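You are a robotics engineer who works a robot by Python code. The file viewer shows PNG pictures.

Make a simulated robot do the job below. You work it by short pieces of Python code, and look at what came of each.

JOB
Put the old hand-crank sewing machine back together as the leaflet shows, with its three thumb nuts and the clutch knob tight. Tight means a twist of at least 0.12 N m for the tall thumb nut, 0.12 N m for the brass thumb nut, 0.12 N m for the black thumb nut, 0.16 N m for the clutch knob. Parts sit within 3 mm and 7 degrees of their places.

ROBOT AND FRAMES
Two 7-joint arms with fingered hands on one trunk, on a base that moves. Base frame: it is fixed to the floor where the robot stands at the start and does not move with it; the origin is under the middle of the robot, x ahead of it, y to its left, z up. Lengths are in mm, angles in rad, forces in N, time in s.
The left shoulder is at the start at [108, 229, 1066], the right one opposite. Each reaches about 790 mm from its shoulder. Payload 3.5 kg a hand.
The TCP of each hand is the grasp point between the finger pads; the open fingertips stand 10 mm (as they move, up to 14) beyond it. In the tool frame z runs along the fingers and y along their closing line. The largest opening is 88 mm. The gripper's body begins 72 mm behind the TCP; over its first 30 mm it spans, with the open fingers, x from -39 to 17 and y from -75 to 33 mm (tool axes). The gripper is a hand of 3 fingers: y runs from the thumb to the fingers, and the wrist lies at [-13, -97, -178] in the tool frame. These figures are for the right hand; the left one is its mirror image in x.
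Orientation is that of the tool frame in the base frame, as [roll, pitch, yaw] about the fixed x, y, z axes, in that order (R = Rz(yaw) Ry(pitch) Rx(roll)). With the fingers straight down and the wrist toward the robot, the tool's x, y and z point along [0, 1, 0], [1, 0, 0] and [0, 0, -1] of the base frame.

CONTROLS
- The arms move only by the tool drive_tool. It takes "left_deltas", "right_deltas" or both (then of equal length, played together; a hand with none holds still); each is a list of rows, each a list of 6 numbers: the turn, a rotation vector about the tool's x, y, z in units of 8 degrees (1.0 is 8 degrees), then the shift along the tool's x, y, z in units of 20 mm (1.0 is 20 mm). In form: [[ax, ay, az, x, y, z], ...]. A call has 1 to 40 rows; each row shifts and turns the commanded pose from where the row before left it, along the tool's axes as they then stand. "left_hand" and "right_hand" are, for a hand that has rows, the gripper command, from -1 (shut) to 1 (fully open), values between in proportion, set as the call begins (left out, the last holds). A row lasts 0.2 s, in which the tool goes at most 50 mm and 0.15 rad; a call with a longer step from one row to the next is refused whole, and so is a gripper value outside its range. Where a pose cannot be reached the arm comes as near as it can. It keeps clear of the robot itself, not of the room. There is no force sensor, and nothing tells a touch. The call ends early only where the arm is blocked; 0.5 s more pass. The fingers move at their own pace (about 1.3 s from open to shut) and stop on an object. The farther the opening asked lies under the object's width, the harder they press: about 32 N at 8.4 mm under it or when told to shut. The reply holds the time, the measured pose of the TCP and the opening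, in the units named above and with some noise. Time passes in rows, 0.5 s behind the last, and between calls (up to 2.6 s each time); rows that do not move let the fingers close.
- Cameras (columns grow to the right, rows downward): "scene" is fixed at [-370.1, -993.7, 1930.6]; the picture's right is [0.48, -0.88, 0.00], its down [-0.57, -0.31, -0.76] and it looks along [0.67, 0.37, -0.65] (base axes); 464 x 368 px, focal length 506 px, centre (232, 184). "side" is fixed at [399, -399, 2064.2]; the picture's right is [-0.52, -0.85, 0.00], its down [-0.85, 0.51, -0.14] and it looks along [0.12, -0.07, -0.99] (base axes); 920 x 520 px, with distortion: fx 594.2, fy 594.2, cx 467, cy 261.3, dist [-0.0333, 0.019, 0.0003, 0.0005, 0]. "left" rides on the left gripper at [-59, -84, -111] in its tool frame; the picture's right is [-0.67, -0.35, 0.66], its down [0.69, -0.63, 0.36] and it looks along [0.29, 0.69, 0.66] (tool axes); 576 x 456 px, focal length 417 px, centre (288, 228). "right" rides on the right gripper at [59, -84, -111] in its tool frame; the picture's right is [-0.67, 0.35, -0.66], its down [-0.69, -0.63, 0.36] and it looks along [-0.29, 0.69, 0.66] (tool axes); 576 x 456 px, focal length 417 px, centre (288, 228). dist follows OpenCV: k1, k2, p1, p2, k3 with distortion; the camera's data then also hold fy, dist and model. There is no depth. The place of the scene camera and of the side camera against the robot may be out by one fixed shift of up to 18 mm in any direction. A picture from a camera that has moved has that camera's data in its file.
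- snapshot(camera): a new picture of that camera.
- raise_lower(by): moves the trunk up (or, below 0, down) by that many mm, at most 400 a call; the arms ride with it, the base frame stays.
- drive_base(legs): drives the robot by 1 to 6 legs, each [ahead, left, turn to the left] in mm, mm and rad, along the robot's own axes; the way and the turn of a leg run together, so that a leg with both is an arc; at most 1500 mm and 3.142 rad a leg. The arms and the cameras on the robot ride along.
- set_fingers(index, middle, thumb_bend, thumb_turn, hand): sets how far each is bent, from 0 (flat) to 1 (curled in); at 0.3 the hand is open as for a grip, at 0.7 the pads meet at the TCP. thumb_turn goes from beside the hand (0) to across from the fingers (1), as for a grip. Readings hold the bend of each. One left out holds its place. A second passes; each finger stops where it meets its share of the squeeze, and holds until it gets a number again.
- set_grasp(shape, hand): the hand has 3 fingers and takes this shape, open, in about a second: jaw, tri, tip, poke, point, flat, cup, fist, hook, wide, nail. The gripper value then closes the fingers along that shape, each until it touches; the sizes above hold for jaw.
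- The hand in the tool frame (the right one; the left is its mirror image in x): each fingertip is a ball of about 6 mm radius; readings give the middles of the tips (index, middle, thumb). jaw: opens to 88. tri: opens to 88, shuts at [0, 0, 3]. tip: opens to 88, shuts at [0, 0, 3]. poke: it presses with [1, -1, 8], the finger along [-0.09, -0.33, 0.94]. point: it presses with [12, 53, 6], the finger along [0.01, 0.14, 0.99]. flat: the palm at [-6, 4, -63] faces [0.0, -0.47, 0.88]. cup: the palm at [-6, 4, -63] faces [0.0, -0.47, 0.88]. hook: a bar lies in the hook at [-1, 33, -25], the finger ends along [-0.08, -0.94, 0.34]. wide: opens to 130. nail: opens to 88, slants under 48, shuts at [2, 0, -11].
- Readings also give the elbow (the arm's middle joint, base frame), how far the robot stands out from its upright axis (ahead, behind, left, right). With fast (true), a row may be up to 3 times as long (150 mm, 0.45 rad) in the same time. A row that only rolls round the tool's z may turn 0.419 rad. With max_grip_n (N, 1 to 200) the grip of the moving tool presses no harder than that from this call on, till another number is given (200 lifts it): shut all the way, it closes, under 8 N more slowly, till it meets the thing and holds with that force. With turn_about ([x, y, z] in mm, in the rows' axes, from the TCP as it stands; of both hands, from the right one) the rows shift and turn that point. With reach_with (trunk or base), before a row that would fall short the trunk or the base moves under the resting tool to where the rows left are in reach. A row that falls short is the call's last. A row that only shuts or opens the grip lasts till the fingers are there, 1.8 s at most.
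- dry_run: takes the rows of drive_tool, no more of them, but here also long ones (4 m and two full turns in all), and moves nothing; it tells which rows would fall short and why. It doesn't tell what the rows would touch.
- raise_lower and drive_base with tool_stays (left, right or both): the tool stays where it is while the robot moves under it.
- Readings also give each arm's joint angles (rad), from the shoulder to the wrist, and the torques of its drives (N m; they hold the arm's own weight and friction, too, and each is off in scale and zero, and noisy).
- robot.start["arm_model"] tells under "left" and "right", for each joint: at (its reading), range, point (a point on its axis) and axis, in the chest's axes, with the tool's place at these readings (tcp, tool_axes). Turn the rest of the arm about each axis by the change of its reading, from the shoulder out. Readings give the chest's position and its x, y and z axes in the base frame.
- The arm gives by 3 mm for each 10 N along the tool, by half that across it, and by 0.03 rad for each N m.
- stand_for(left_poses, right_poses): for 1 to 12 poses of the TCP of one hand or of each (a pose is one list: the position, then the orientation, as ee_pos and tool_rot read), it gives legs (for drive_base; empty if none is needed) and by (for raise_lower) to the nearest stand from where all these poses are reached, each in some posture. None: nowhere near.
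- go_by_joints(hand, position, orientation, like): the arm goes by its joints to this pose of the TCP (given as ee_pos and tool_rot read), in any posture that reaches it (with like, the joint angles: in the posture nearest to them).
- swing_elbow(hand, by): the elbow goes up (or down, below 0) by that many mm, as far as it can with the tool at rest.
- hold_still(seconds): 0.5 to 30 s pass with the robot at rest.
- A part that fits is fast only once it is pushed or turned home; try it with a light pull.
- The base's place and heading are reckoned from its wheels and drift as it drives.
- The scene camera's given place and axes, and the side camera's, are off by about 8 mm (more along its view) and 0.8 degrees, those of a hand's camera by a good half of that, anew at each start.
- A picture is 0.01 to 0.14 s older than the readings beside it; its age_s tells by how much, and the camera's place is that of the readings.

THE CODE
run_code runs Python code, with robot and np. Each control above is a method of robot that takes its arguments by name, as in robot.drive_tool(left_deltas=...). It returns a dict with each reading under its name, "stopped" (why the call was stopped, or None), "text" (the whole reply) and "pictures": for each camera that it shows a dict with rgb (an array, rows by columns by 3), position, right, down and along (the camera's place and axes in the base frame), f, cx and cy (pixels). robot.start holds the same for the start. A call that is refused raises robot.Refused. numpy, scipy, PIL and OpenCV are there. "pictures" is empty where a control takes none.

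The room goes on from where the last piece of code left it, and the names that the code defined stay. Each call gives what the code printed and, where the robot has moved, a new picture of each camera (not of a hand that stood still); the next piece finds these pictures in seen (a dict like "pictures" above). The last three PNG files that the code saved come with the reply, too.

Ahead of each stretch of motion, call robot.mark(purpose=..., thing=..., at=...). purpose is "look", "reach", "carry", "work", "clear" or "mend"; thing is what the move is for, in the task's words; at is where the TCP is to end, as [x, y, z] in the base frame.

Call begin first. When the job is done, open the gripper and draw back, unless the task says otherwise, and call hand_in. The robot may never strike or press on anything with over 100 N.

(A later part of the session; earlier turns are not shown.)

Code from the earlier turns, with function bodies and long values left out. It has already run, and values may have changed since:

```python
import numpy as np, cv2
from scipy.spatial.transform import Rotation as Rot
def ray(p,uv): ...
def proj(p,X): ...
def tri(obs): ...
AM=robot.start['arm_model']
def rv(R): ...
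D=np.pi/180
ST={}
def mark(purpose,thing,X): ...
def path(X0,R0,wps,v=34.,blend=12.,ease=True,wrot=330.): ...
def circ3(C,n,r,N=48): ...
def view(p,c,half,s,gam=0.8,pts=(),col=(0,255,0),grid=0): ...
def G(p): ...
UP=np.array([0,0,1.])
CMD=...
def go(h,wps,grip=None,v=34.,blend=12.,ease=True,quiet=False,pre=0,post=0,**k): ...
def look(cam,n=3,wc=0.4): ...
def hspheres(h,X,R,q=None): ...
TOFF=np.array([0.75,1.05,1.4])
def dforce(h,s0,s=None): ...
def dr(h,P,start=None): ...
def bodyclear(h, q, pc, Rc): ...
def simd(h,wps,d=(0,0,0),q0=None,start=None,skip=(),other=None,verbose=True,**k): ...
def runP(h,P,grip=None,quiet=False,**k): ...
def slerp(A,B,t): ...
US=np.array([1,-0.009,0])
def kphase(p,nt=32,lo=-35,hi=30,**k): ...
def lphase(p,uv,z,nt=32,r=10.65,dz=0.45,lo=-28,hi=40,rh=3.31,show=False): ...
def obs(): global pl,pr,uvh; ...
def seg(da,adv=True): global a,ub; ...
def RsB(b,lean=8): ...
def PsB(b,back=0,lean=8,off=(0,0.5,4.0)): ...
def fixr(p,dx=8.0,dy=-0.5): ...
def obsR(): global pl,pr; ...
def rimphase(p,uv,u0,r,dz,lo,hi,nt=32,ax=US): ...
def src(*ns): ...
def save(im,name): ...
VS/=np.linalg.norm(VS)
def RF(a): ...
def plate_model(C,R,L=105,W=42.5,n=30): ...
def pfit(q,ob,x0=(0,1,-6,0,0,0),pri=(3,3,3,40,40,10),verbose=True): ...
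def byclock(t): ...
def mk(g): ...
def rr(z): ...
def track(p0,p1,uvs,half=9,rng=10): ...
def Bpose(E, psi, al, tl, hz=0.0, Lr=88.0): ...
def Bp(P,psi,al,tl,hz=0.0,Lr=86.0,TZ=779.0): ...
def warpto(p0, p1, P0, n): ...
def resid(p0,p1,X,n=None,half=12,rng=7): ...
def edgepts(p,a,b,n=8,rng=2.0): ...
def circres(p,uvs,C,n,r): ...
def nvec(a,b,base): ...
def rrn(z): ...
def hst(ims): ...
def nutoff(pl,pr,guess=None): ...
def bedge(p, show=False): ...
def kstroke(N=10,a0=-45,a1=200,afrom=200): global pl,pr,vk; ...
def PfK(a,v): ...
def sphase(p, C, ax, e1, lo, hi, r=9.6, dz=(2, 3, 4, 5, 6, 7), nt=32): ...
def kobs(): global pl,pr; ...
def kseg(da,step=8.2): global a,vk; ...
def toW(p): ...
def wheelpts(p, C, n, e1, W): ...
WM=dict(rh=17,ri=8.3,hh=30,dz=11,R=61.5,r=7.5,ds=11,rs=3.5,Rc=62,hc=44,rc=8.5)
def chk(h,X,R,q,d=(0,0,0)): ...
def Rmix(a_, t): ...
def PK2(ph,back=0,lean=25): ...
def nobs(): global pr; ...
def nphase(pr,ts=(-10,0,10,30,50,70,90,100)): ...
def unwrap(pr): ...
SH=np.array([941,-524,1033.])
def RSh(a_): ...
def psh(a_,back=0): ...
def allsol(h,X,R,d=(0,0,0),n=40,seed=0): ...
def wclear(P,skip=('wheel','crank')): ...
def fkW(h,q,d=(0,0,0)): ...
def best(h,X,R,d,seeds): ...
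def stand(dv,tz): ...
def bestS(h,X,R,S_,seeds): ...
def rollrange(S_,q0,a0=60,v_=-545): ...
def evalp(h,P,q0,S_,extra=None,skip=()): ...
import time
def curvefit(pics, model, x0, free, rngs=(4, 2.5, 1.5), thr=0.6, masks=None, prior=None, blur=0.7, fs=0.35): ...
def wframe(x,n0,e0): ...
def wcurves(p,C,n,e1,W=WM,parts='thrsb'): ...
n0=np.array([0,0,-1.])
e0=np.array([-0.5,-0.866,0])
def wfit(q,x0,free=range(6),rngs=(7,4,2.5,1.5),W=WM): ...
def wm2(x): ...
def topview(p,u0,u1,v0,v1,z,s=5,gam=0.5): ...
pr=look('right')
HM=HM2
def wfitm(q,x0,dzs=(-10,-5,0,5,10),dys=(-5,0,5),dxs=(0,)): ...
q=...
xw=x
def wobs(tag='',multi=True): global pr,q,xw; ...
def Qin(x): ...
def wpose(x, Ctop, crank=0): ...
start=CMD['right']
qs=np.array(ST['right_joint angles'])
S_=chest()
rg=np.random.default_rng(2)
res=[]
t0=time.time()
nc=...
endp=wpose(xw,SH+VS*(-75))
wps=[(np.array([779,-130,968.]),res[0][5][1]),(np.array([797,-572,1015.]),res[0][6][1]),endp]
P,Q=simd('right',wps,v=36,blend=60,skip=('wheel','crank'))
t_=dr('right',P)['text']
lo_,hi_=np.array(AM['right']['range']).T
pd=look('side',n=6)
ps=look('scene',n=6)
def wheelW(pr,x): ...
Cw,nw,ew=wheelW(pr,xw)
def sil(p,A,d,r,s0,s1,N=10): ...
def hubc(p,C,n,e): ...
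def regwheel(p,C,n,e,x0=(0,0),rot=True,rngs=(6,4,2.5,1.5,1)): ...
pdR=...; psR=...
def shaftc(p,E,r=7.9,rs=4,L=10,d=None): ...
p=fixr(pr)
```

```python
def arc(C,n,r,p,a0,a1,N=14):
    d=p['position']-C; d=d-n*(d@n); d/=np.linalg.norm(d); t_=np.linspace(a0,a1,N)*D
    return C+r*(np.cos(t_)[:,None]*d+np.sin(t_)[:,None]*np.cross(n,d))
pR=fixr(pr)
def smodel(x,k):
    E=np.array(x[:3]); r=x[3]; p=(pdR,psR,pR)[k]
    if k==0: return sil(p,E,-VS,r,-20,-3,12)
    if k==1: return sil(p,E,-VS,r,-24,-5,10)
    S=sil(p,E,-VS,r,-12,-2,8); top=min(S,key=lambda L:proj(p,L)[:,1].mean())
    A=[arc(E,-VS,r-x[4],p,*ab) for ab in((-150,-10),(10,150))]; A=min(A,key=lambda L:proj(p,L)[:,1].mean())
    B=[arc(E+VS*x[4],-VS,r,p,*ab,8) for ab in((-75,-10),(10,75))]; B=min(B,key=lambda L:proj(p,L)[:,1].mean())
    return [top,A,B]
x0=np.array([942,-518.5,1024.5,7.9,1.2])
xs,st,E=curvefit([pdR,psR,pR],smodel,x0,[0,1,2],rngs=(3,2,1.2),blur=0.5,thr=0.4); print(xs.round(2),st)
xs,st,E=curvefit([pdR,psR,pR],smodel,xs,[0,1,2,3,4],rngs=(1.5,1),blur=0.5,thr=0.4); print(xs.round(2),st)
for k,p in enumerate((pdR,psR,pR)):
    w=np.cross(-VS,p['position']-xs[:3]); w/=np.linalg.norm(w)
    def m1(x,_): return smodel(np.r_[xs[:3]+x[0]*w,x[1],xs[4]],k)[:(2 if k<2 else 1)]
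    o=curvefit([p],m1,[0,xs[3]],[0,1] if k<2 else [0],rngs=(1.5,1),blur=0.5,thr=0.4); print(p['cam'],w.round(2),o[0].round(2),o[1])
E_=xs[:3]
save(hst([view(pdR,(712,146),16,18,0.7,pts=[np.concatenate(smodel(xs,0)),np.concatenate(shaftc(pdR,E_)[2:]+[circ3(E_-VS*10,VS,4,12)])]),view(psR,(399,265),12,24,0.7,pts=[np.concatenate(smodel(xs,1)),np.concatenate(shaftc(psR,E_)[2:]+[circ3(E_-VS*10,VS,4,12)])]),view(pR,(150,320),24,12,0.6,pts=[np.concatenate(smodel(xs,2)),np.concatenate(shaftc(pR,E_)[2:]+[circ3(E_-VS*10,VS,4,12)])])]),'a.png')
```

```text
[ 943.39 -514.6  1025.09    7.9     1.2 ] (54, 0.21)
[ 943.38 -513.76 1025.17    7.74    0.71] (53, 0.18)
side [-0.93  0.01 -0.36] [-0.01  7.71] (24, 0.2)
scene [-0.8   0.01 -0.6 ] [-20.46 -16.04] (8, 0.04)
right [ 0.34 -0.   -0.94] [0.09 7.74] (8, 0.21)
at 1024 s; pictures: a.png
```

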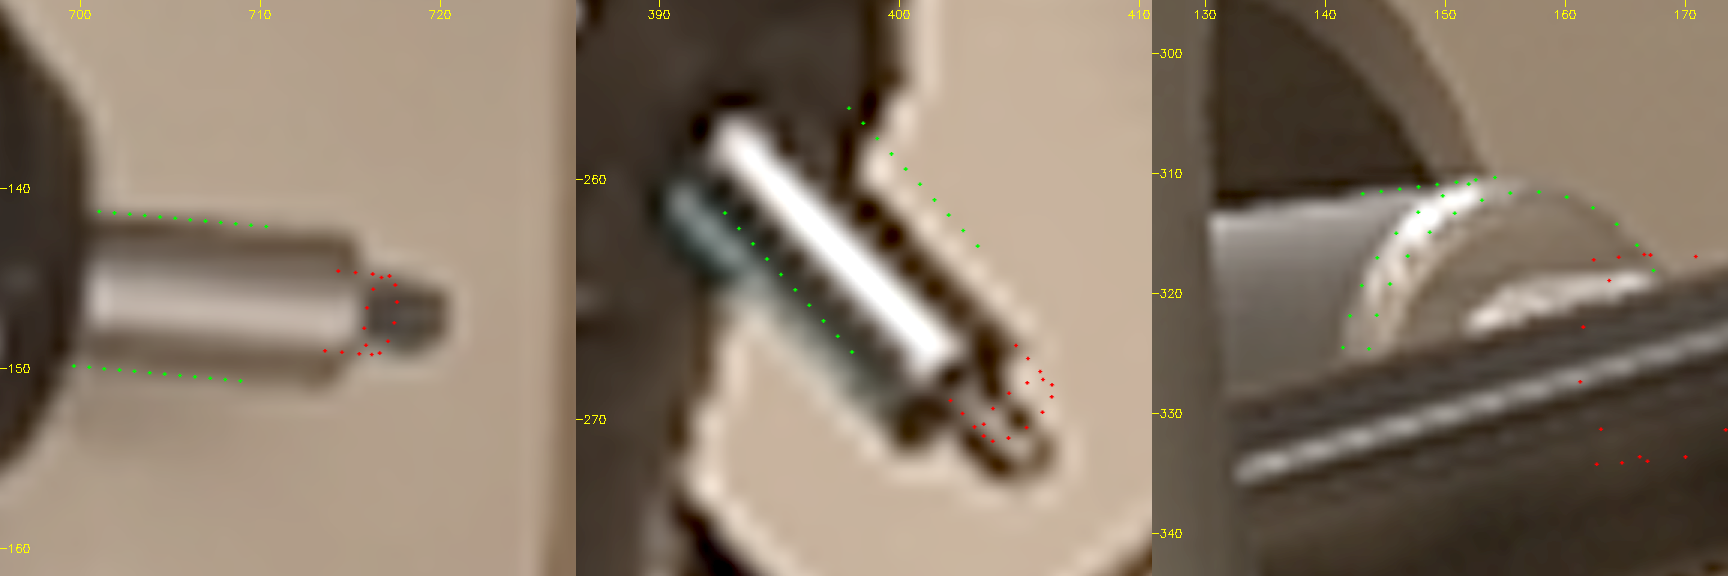

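```python
def fixr2(pr):
    p=fixr(pr); Xg,Rg=G(pr)[:2]; M=Rg@Rot.from_rotvec(-np.array([1.4,0.75,0])*D).as_matrix()@Rg.T; c=Xg+Rg@np.array([0,0,3.])
    q=dict(p); q['position']=c+M@(p['position']-c)
    for k in('right','down','along'): q[k]=M@p[k]
    q['Xg'],q['Rg']=Xg,Rg
    return q
def intool(p):
    q=dict(p); q['position']=p['Rg'].T@(p['position']-p['Xg'])
    for k in('right','down','along'): q[k]=p['Rg'].T@p[k]
    return q
BIAS=np.zeros(3)
def wobs(tag=''):
    global pr,pR,q,xw,Cw,nw,ew
    pr=look('right'); pR=fixr2(pr); q=intool(pR); xw,st=wfitm(q,xw,dzs=(-4,0,4),dys=(-4,0,4)); tp=np.array(ST['right_fingertips'])+np.array(TOFF)*[-1,1,1]
    C,n,e1=wframe(xw,n0,e0); Cw,nw,ew=pR['Xg']+pR['Rg']@C,pR['Rg']@n,pR['Rg']@e1
    print(tag,ST['clock'],xw.round(2),st,'depths',(-(tp-C)@n).round(1)[[0,2]],'inner',(Cw-30*nw).round(1),'tilt(u,z)',np.round([np.degrees(nw@US),np.degrees(nw[2])],1),'crank',round(np.degrees(ew[0]),1))
xw=xw-np.r_[0,0,0,1.4,0.75,0]; wobs()
x0s={'side':(-8.3,-12),'scene':(5.4,-21.5)}
pdR,x,st=regwheel(pd,Cw,nw,ew,x0s['side'],rngs=(2.5,1.5,1)); print(x.round(2),st)
psR,x,st=regwheel(ps,Cw,nw,ew,x0s['scene'],rngs=(2.5,1.5,1)); print(x.round(2),st)
def sm2(x,k): return smodel(x,(0,2)[k])
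xs,st,E=curvefit([pdR,pR],sm2,np.array([943,-515,1025,7.75,0.8]),[0,1,2],rngs=(4,3,2,1.2),blur=0.5,thr=0.4); print(xs.round(2),st)
E_=xs[:3]
def collar(x,k):
    C=np.array(x[:3]); return [circ3(C,VS,x[3],90),circ3(C+VS*x[5],VS,x[4],90)]
save(hst([view(pdR,(712,146),16,18,0.7,pts=[np.concatenate(smodel(xs,0)),np.concatenate(shaftc(pdR,E_)[2:]+[circ3(E_-VS*10,VS,4,12)]),circ3(E_,VS,7,20)]),view(psR,(399,265),12,24,0.7,pts=[np.concatenate(smodel(xs,1)),np.concatenate(shaftc(psR,E_)[2:]+[circ3(E_-VS*10,VS,4,12)])]),view(pR,(110,325),72,4,0.5,pts=[np.concatenate(smodel(xs,2)),np.concatenate(collar(np.r_[E_+VS*35,27,30,3],0))])]),'a.png')
```

```text
1024.2 [-2.26 -1.58 -5.84  0.17  5.26  7.73] (189, 0.3) depths [10.6 10.1] inner [ 942.8 -568.6 1028.3] tilt(u,z) [-5.5  3.8] crank -0.8
[ -8.25 -12.29   0.16  -0.23] (106, 0.19)
[  5.6  -21.73   0.51  -0.45] (98, 0.18)
[ 942.85 -517.36 1025.57    7.75    0.8 ] (51, 0.19)
at 1024 s; pictures: a.png
```

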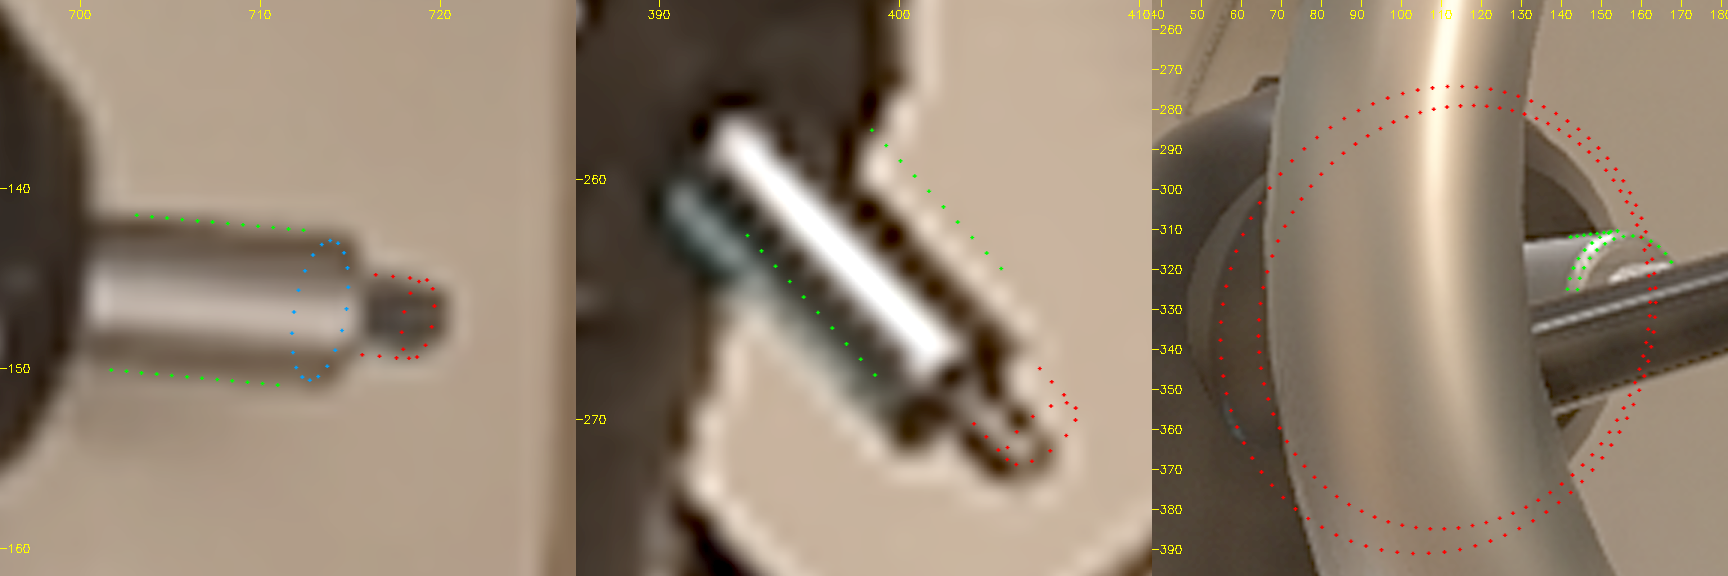

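```python
E_=np.array([942.45,-518.2,1025.4])
def maskwheel(p,C,n,e,grow=2.0):
    m=np.zeros(p['rgb'].shape[:2],np.uint8); e2=np.cross(n,e); sp=[]
    for t in np.arange(0,360,2)*D: sp.append((C-n*11.7+62*(np.cos(t)*e+np.sin(t)*e2),8))
    for k in range(6):
        for r_ in np.arange(17,56,1.5): sp.append((C-n*11.7+r_*(np.cos(k*60*D)*e+np.sin(k*60*D)*e2),3.6))
    for c,r_ in sp:
        u=proj(p,c).ravel(); cv2.circle(m,(int(round(u[0])),int(round(u[1]))),int(round(r_*p['f']/((c-p['position'])@p['along'])*1.08+grow)),1,-1)
    hull=cv2.convexHull(proj(p,np.r_[circ3(C,n,18),circ3(C-30*n,n,18)]).astype(np.int32)); cv2.fillConvexPoly(m,hull,1)
    return m>0
mk_=maskwheel(pR,Cw,nw,ew)|HM
for s0_ in (42,46,50):
    x,st,E=curvefit([pR],lambda x,k:[circ3(E_+VS*x[0]+x[1]*UP,VS,x[2],120)],[s0_,0,27],[0,1,2],rngs=(3,2,1.2),masks=[mk_],thr=0.25); print(x.round(2),st)
xc=x
im=view(pR,(105,330),(80,70),7,0.4,pts=[circ3(E_+VS*x[0]+x[1]*UP,VS,x[2],60),E[0]]); save(im,'a.png')
save(hst([view(pd,(700,146),24,14,0.45),view(ps,(392,258),18,336/18,0.45)]),'b.png')
```

```text
[40.91 -0.35 27.48] (35, 0.18)
[47.37  0.28 27.32] (36, 0.25)
[48.12 -0.86 26.92] (30, 0.35)
at 1024 s; pictures: a.png, b.png
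```

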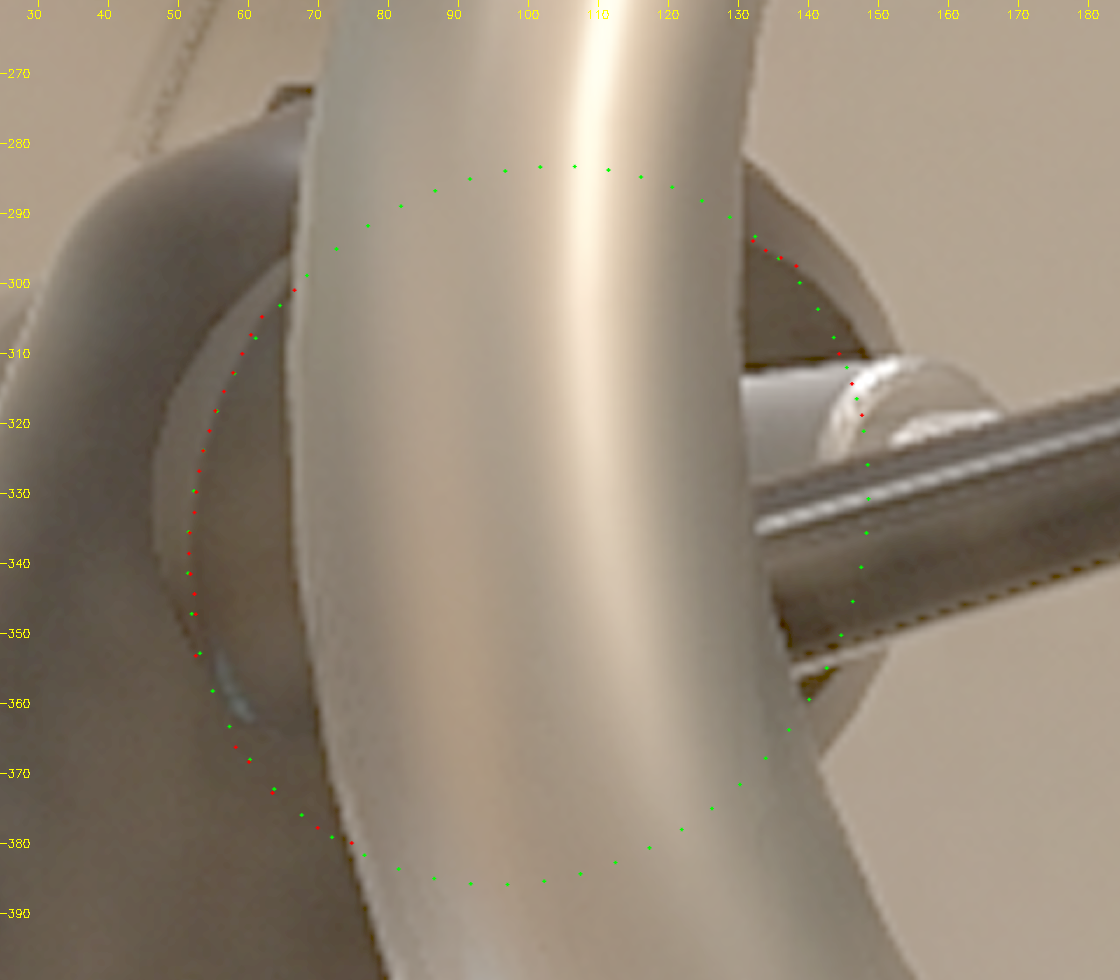

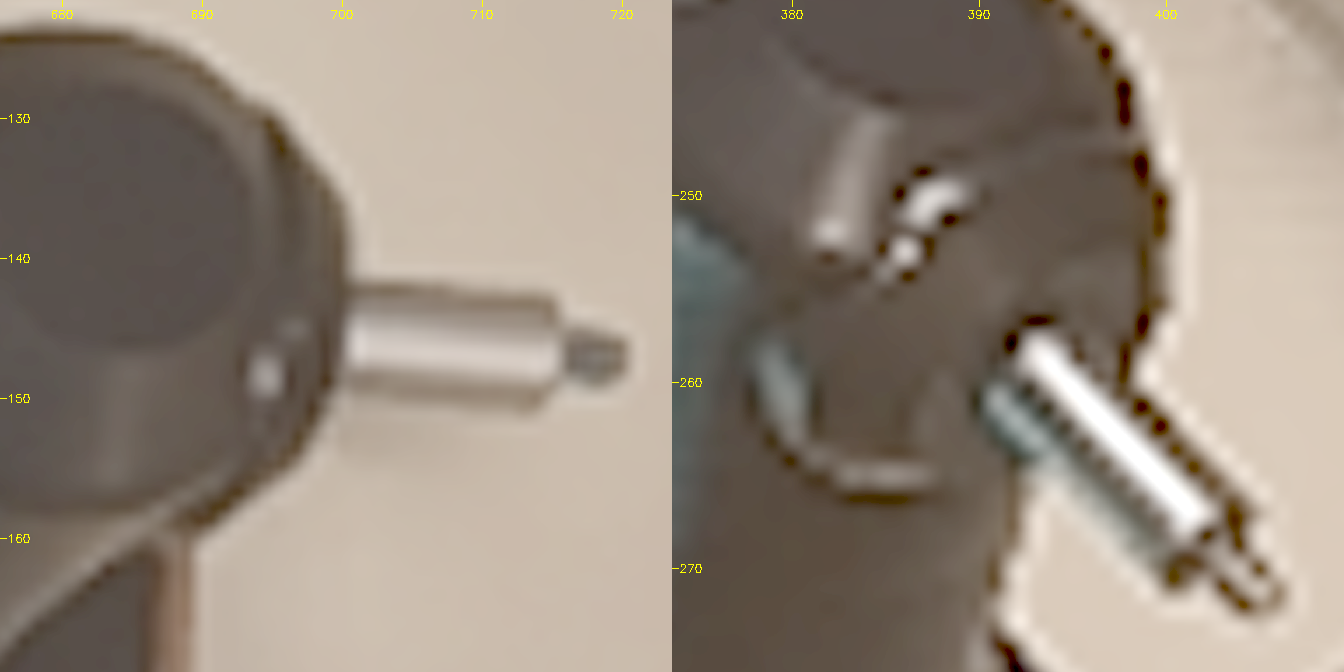

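```python
def wtarget(gap,du=0,dz=0,crank=0):
    # command that puts the hub's inner face 'gap' before the shaft's shoulder
    X,R=wpose(xw,E_-VS*(gap+30)+US*du+UP*dz,crank); Xc,Rc_=CMD['right']; dR=Rc_@pR['Rg'].T
    return X+(Xc-pR['Xg']),dR@R
tg=wtarget(17); print(tg[0],np.round(rv(tg[1]@CMD['right'][1].T)/D,1))
P,Q=simd('right',[tg],v=9)
mark('carry','hand wheel',wtarget(-40)[0])
go('right',[tg],v=9)
pR0=pR; wobs('near'); pd=look('side',n=8); ps=look('scene',n=8)
def regall():
    global pdR,psR
    pdR,x,st=regwheel(pd,Cw,nw,ew,x0s['side'],rngs=(2.5,1.5,1)); print('side',x.round(2),st)
    psR,x,st=regwheel(ps,Cw,nw,ew,x0s['scene'],rngs=(2.5,1.5,1)); print('scene',x.round(2),st)
regall()
save(hst([view(pdR,(722,147),24,13,0.6,pts=[np.concatenate(hubc(pdR,Cw,nw,ew)[1:]),np.concatenate(shaftc(pdR,E_,7.75))]),view(psR,(406,272),18,13*24/18,0.6,pts=[np.concatenate(hubc(psR,Cw,nw,ew)),np.concatenate(shaftc(psR,E_,7.75))]),view(pR,(190,310),78,4,0.5,pts=[np.concatenate(shaftc(pR,E_,7.75)),circ3(E_,VS,7,20),circ3(Cw-30*nw,nw,17)])]),'a.png')
```

```text
[ 941.53 -559.9  1027.49] [ 3.8 -0.6  5.5]
right rows 7 err 0.2 dq 0.03 m 1.05 min|q6| 1.73 q [ 0.57  1.1  -0.56  1.09 -0.26  1.78  1.09] elb [ 630. -692. 1026.] 
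    clear [(18.3, 'shaft', 0, 6)] 
right t 1025.9 cmd [ 941.5 -559.9 1027.5] rd [ 0.1 -0.6 -0.3] G [ 1.3 -0.6 -0.2] rot [-0.2 -0.1  0.2] w 23.0 tq [12.03, 12.48, 7.32, 2.64, 1.75, 1.43, 0.19]
     elb [ 626. -695. 1028.] q [ 0.57  1.1  -0.55  1.1  -0.26  1.77  1.09]
near 1025.9 [-2.63 -1.35 -5.86  0.3   4.48  6.34] (178, 0.26) depths [10.5 10.3] inner [ 943.9 -536.4 1025.1] tilt(u,z) [-0.6  0.5] crank 1.5
side [ -6.87 -13.17  -0.27   0.08] (108, 0.24)
scene [  5.89 -21.01   0.28  -0.28] (77, 0.19)
at 1026 s; pictures: scene, right, side, a.png
```

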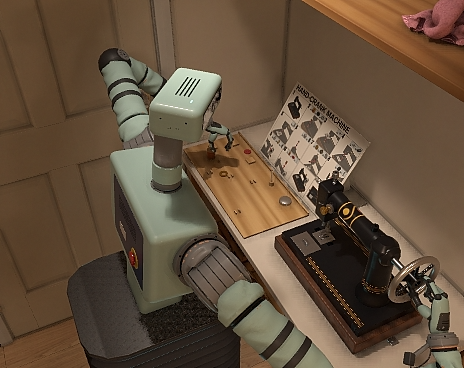

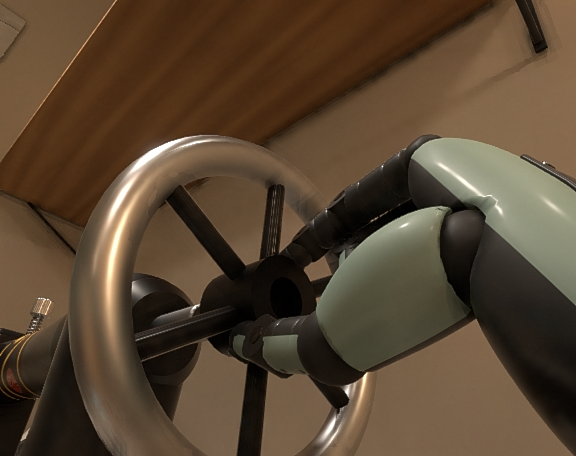

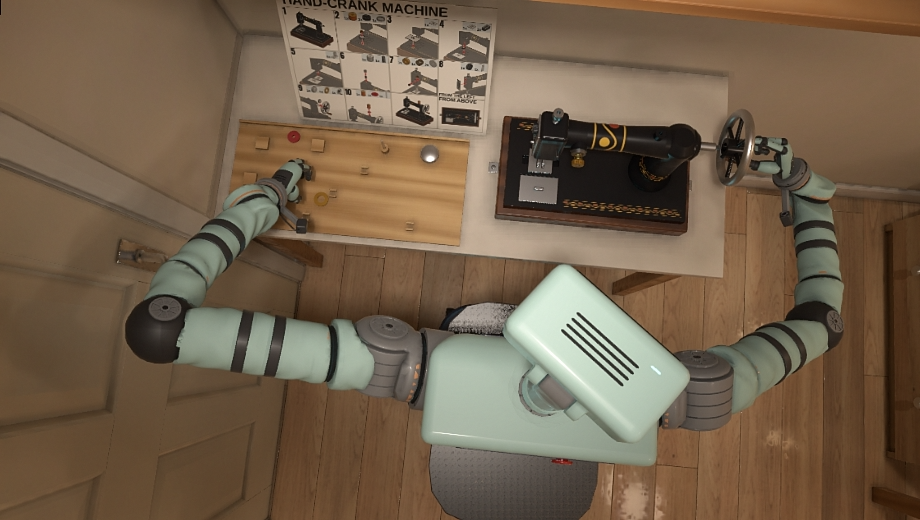

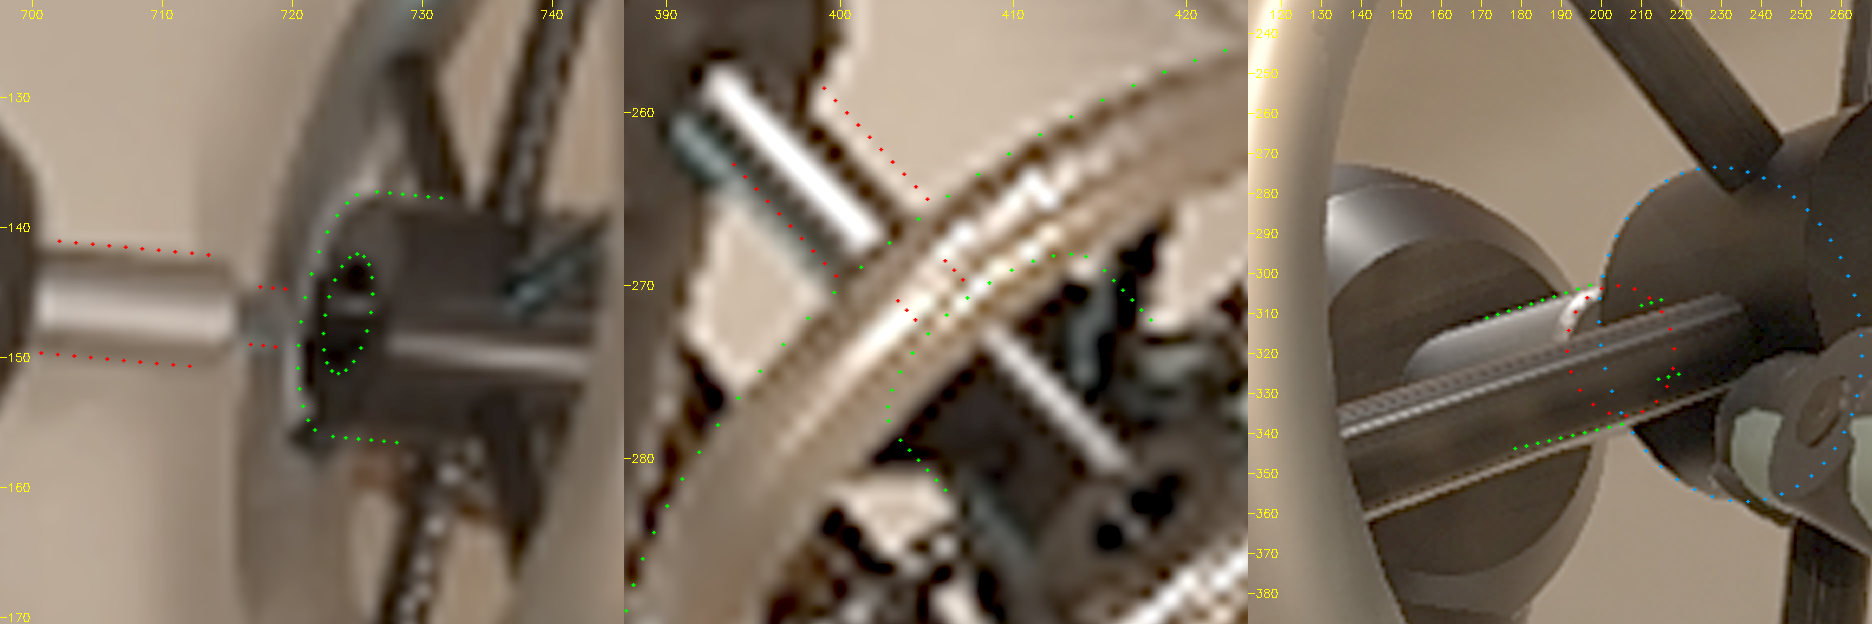

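```python
mk_=maskwheel(pR,Cw,nw,ew)|HM
def sm3(x,k):
    E=np.array(x[:3])
    if k==0: return sil(pdR,E,-VS,7.75,-20,-4,14)
    S=sil(pR,E,-VS,7.75,-30,-3,14); top=min(S,key=lambda L:proj(pR,L)[:,1].mean())
    return [top,circ3(E+VS*x[3],VS,x[4],90)]
x,st,E=curvefit([pdR,pR],sm3,np.r_[E_,37,21],[0,2,3,4],rngs=(4,2.5,1.2),masks=[None,mk_],blur=0.5,thr=0.3); print(x.round(2),st,'offset hub-shaft',((Cw-30*nw)-x[:3]-VS*(((Cw-30*nw)-x[:3])@VS)).round(2))
xcol=x.copy()
x2,st,_=curvefit([pR],lambda x,k:sm3(x,1)[:1],x,[2],rngs=(1.5,1),masks=[mk_],blur=0.5,thr=0.3); print('top only',x2.round(2),st)
x3,st,_=curvefit([pR],lambda x,k:sm3(x,1)[1:],x,[2,3,4],rngs=(1.5,1),masks=[mk_],blur=0.5,thr=0.3); print('collar only',x3.round(2),st)
# direct comparison of silhouettes in the side picture
def centre_line(p,A,r,s0,s1):
    w=np.cross(-VS,p['position']-A); w/=np.linalg.norm(w)
    o=curvefit([p],lambda x,k:sil(p,A+x[0]*w,-VS,x[1],s0,s1,12),[0,r],[0,1],rngs=(1.5,1),blur=0.5,thr=0.3); return w.round(2),o[0].round(2),o[1]
print('side shaft',centre_line(pdR,x[:3],7.75,-20,-4),'hub',centre_line(pdR,x[:3],17,20,27))
print('scene shaft',centre_line(psR,x[:3]+[-2,0,-1.5],7.75,-22,-8))
save(hst([view(pR,(175,325),60,7,0.45,pts=[np.concatenate(sm3(x,1)),E[1]]),view(pdR,(722,147),24,17.5,0.6,pts=[np.concatenate(sm3(x,0)),np.concatenate(sil(pdR,x[:3],-VS,17,20,30))])]),'a.png')
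```

```text
[ 942.22 -518.2  1024.41   32.64   19.89] (89, 0.17) offset hub-shaft [ 1.85 -0.02  0.65]
top only [ 942.22 -518.2  1024.96   32.64   19.89] (13, 0.19)
collar only [ 942.22 -518.2  1024.37   32.59   19.87] (50, 0.1)
side shaft (array([-0.93,  0.01, -0.36]), array([0.03, 7.8 ]), (24, 0.02)) hub (array([-0.93,  0.01, -0.36]), array([-0.4 , 17.35]), (19, 0.05))
scene shaft (array([-0.8 ,  0.01, -0.6 ]), array([3.07, 2.5 ]), (22, 0.0))
at 1026 s; pictures: a.png
```

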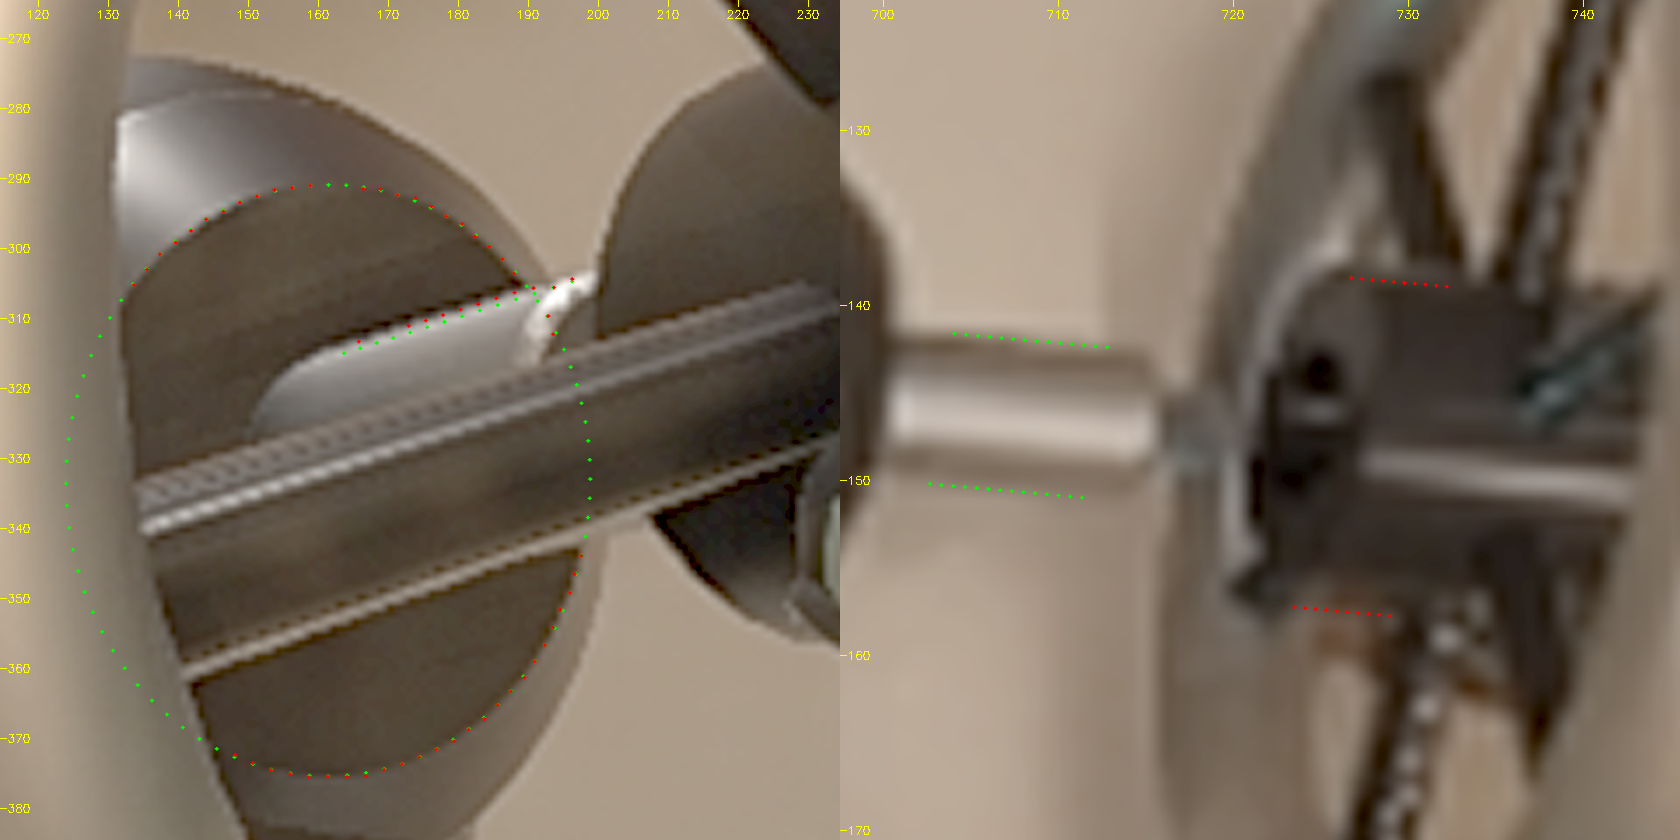

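```python
inner=Cw-30*nw; gap0=float((E_-inner)@VS); print(gap0)
X0,R0=CMD['right']; Qc=Rot.from_rotvec(np.cross(nw,-VS)).as_matrix(); Rn=Qc@R0; Xn=inner+Qc@(X0-inner)+np.array([-1.1,0,-0.3])
P=[(Xn+VS*s_,Rn) for s_ in (3,7.5,11.5,14.5,16.3,17.8,19.3,20.8,22.3)]
s0=dict(ST); xprev=xw.copy()
runP('right',P); wobs('entering'); print(dforce('right',s0))
pd=look('side',n=8)
save(hst([view(pd,(718,147),26,13,0.6),view(pR,(220,310),84,4,0.5,pts=[circ3(Cw-30*nw,nw,17)])]),'a.png')
```

```text
18.14996221022417
right t 1028.0 cmd [ 940.9 -537.6 1027. ] rd [ 0.2  0.3 -0.2] G [ 0.6 -0.4 -1. ] rot [-0.   0.3  0.1] w 23.0 tq [11.67, 12.52, 8.03, 3.07, 1.81, 1.4, 0.14]
     q [ 0.55  1.09 -0.55  1.19 -0.22  1.69  1.1 ]
entering 1028.0 [-2.84 -1.38 -5.75  0.81  6.43  6.3 ] (181, 0.24) depths [10.3 10.4] inner [ 942.  -513.7 1024.7] tilt(u,z) [ 1.9 -0.5] crank 1.3
[-0.5 -0.3 -0.4]
at 1028 s; pictures: scene, right, side, a.png
```

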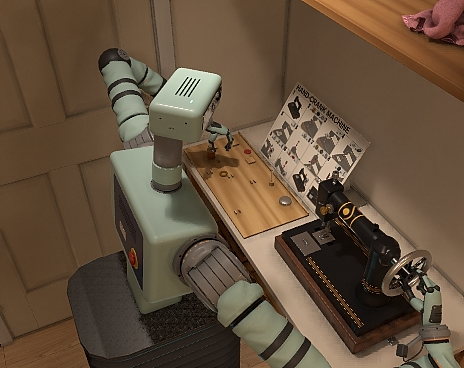

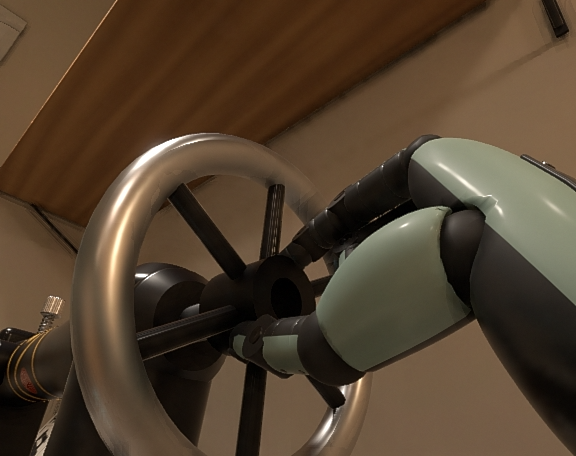

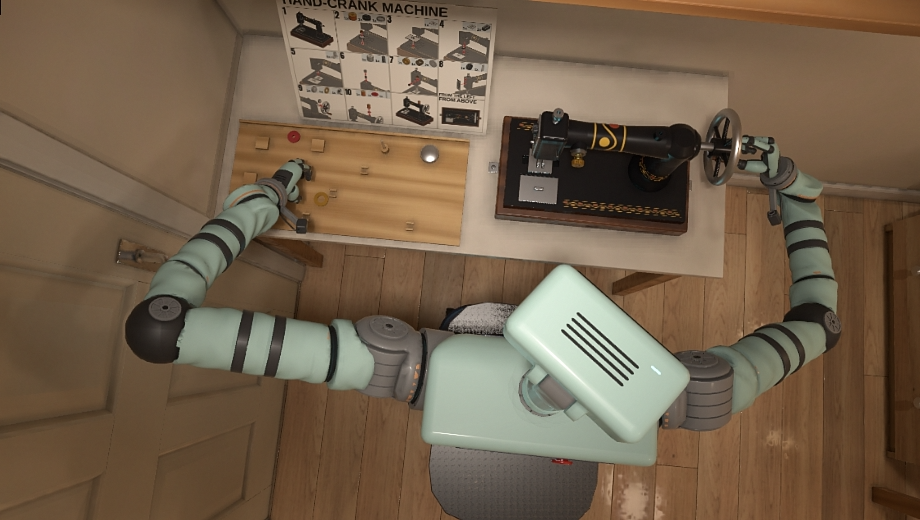

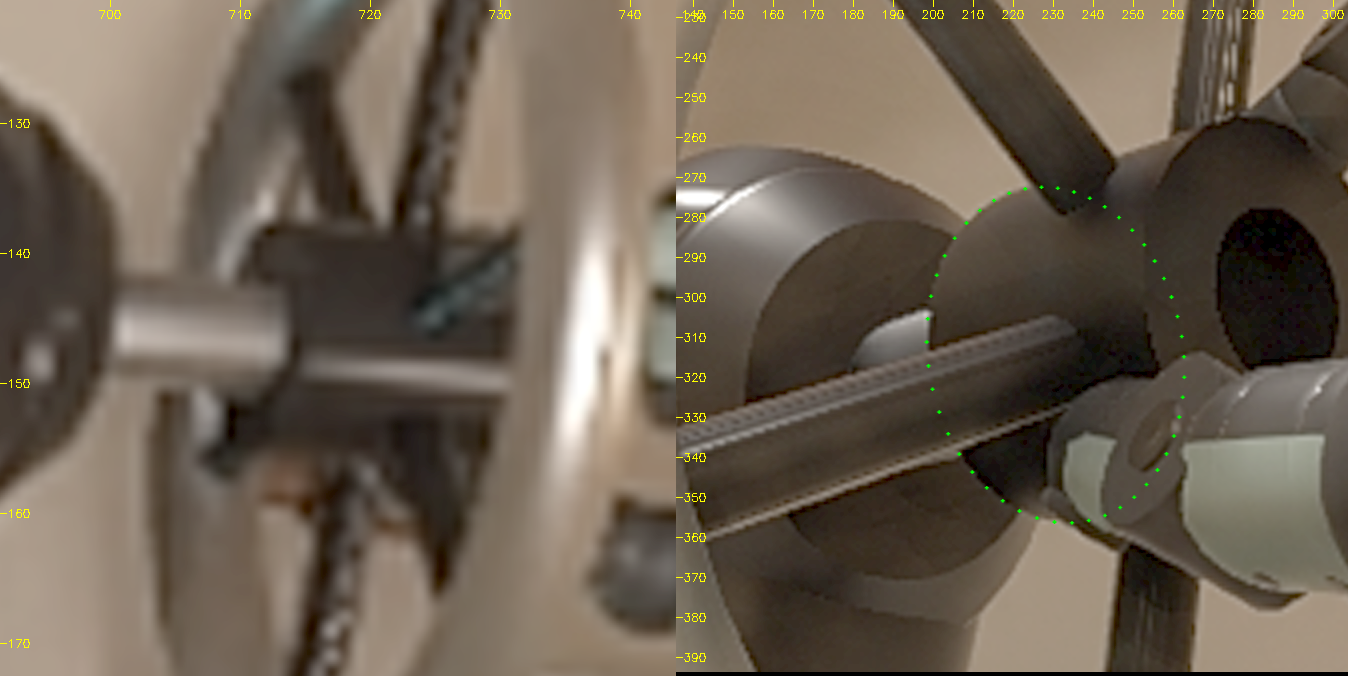

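```python
X0,R0=CMD['right']; c_=np.array([-0.4,0,0.2])
P=[(X0+VS*s_+c_*min(1,s_/6),R0) for s_ in (2,5,8.5,12,15.5,19,22,24.5,26.3)]
s0=dict(ST); runP('right',P); wobs('on'); print(dforce('right',s0))
pd=look('side',n=8); ps=look('scene',n=8)
save(hst([view(pd,(712,147),26,13,0.6),view(pR,(240,300),84,4,0.5,pts=[circ3(Cw-30*nw,nw,17),circ3(E_+VS*32.6,VS,20)])]),'a.png')
```

```text
right t 1030.1 cmd [ 940.7 -511.3 1027.2] rd [ 0.2 -1.4  0.1] G [ 0.9 -0.6  0.8] rot [0.1 0.4 0.1] w 22.9 tq [13.87, 11.74, 9.2, 4.26, 2.41, 1.71, 0.27]
     q [ 0.54  1.08 -0.55  1.28 -0.17  1.58  1.1 ]
on 1030.1 [-2.43 -1.81 -6.03  1.23  5.32  5.88] (183, 0.26) depths [10.3 11. ] inner [ 941.8 -488.2 1024.8] tilt(u,z) [1.1 0.3] crank 1.6
[-1.  -2.6 -4.5]
at 1030 s; pictures: scene, right, side, a.png
```

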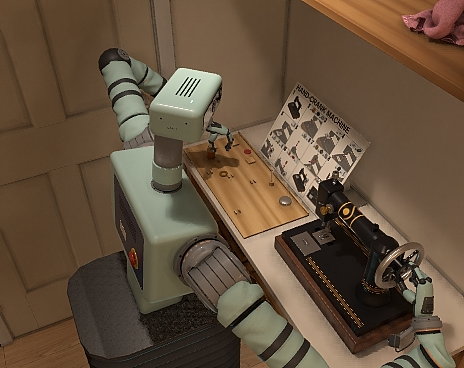

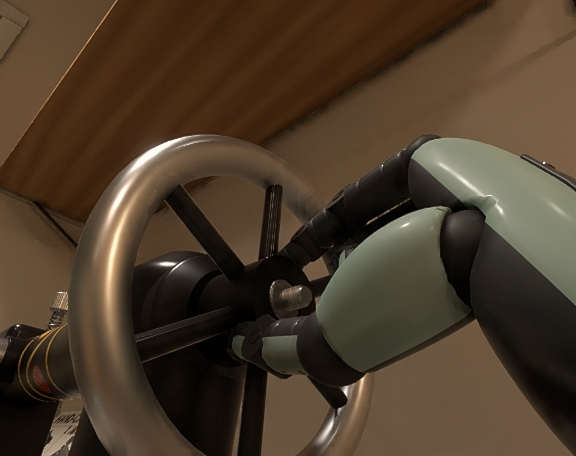

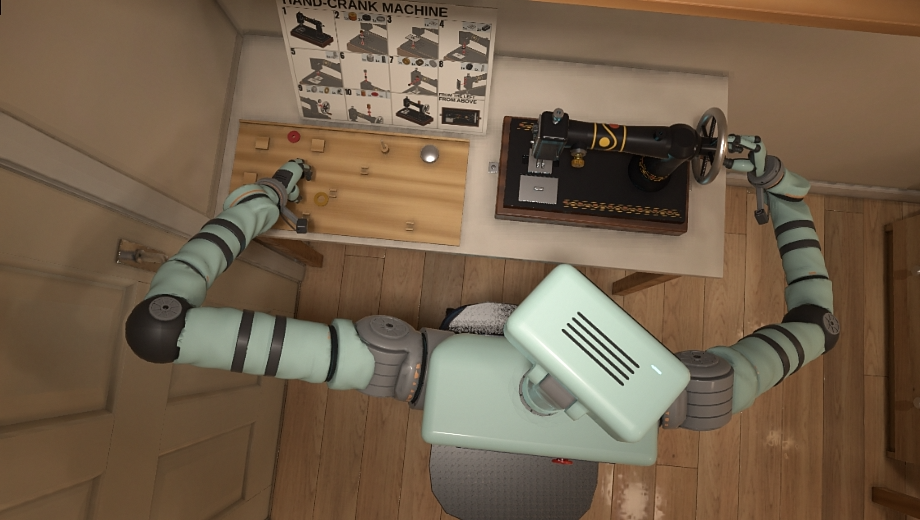

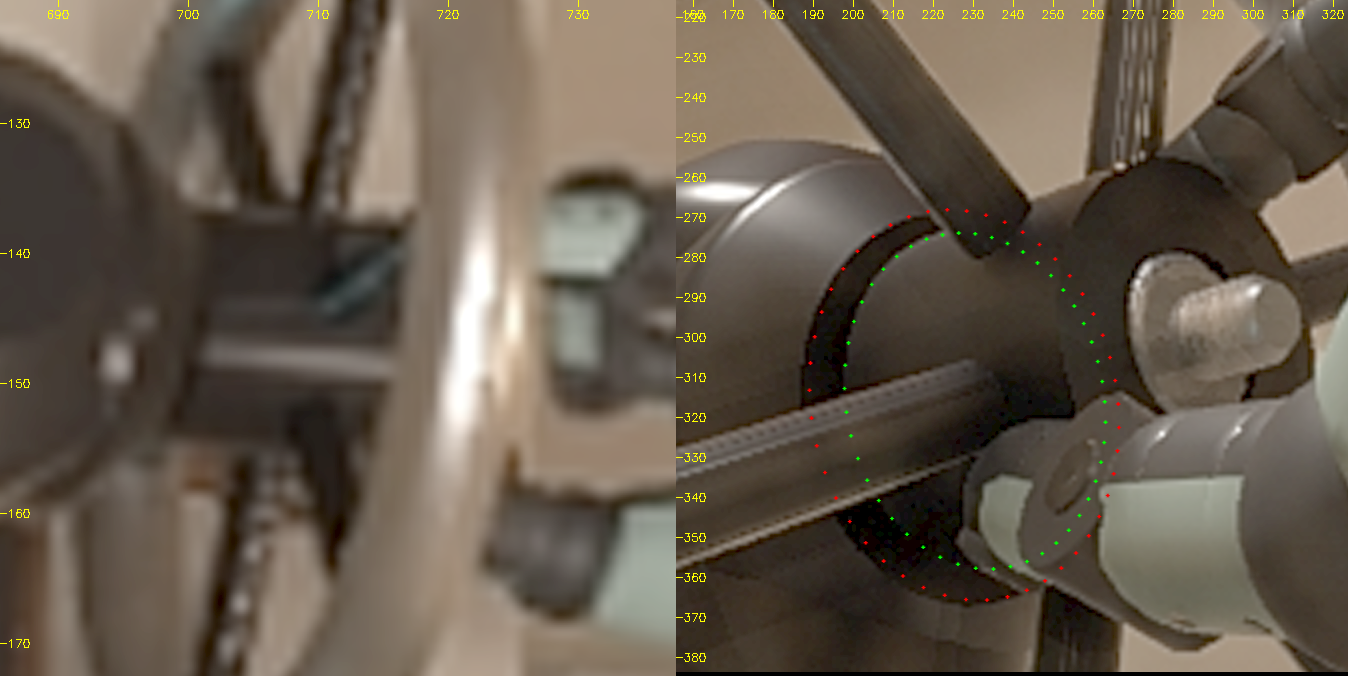

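```python
X0,R0=CMD['right']
mark('work','hand wheel',X0+VS*4.5)
P=[(X0+VS*s_+np.array([0,0,-0.4]),R0) for s_ in (1.5,3,4.2,5)]
s0=dict(ST); runP('right',P); wobs('home'); print(dforce('right',s0))
def gapfit():
    mk_=maskwheel(pR,Cw,nw,ew,1.5)|HM
    x,st,E=curvefit([pR],lambda x,k:[circ3(Cw-(30+x[0])*nw+x[1]*UP,VS,19.9,120)],[1,0],[0,1],rngs=(4,2.5,1.2),masks=[mk_],blur=0.5,thr=0.3); print('collar gap',x.round(2),st); return x
x=gapfit()
save(view(pR,(250,305),(75,62),8,0.45,pts=[circ3(Cw-30*nw,nw,17),circ3(Cw-(30+x[0])*nw+x[1]*UP,VS,19.9),circ3(Cw+3*nw,nw,7.1,20),circ3(Cw+13*nw,nw,3.9,14)]),'a.png')
```

```text
right t 1031.1 cmd [ 940.7 -506.3 1026.8] rd [-0.3 -3.4 -0.2] G [ 0.9 -3.6  0.8] rot [ 0.1  0.4 -0. ] w 22.9 tq [14.07, 9.61, 7.87, 5.25, 1.53, 1.33, 0.18]
     q [ 0.53  1.08 -0.55  1.29 -0.17  1.56  1.1 ]
home 1031.1 [-2.52 -1.82 -6.63  0.6   4.67  5.9 ] (172, 0.27) depths [11.2 11.4] inner [ 942.2 -485.3 1024.5] tilt(u,z) [0.2 0.1] crank 1.7
[ 0.  -5.7  1.8]
collar gap [ 0.06 -0.45] (48, 0.16)
at 1031 s; pictures: scene, side, a.png
```

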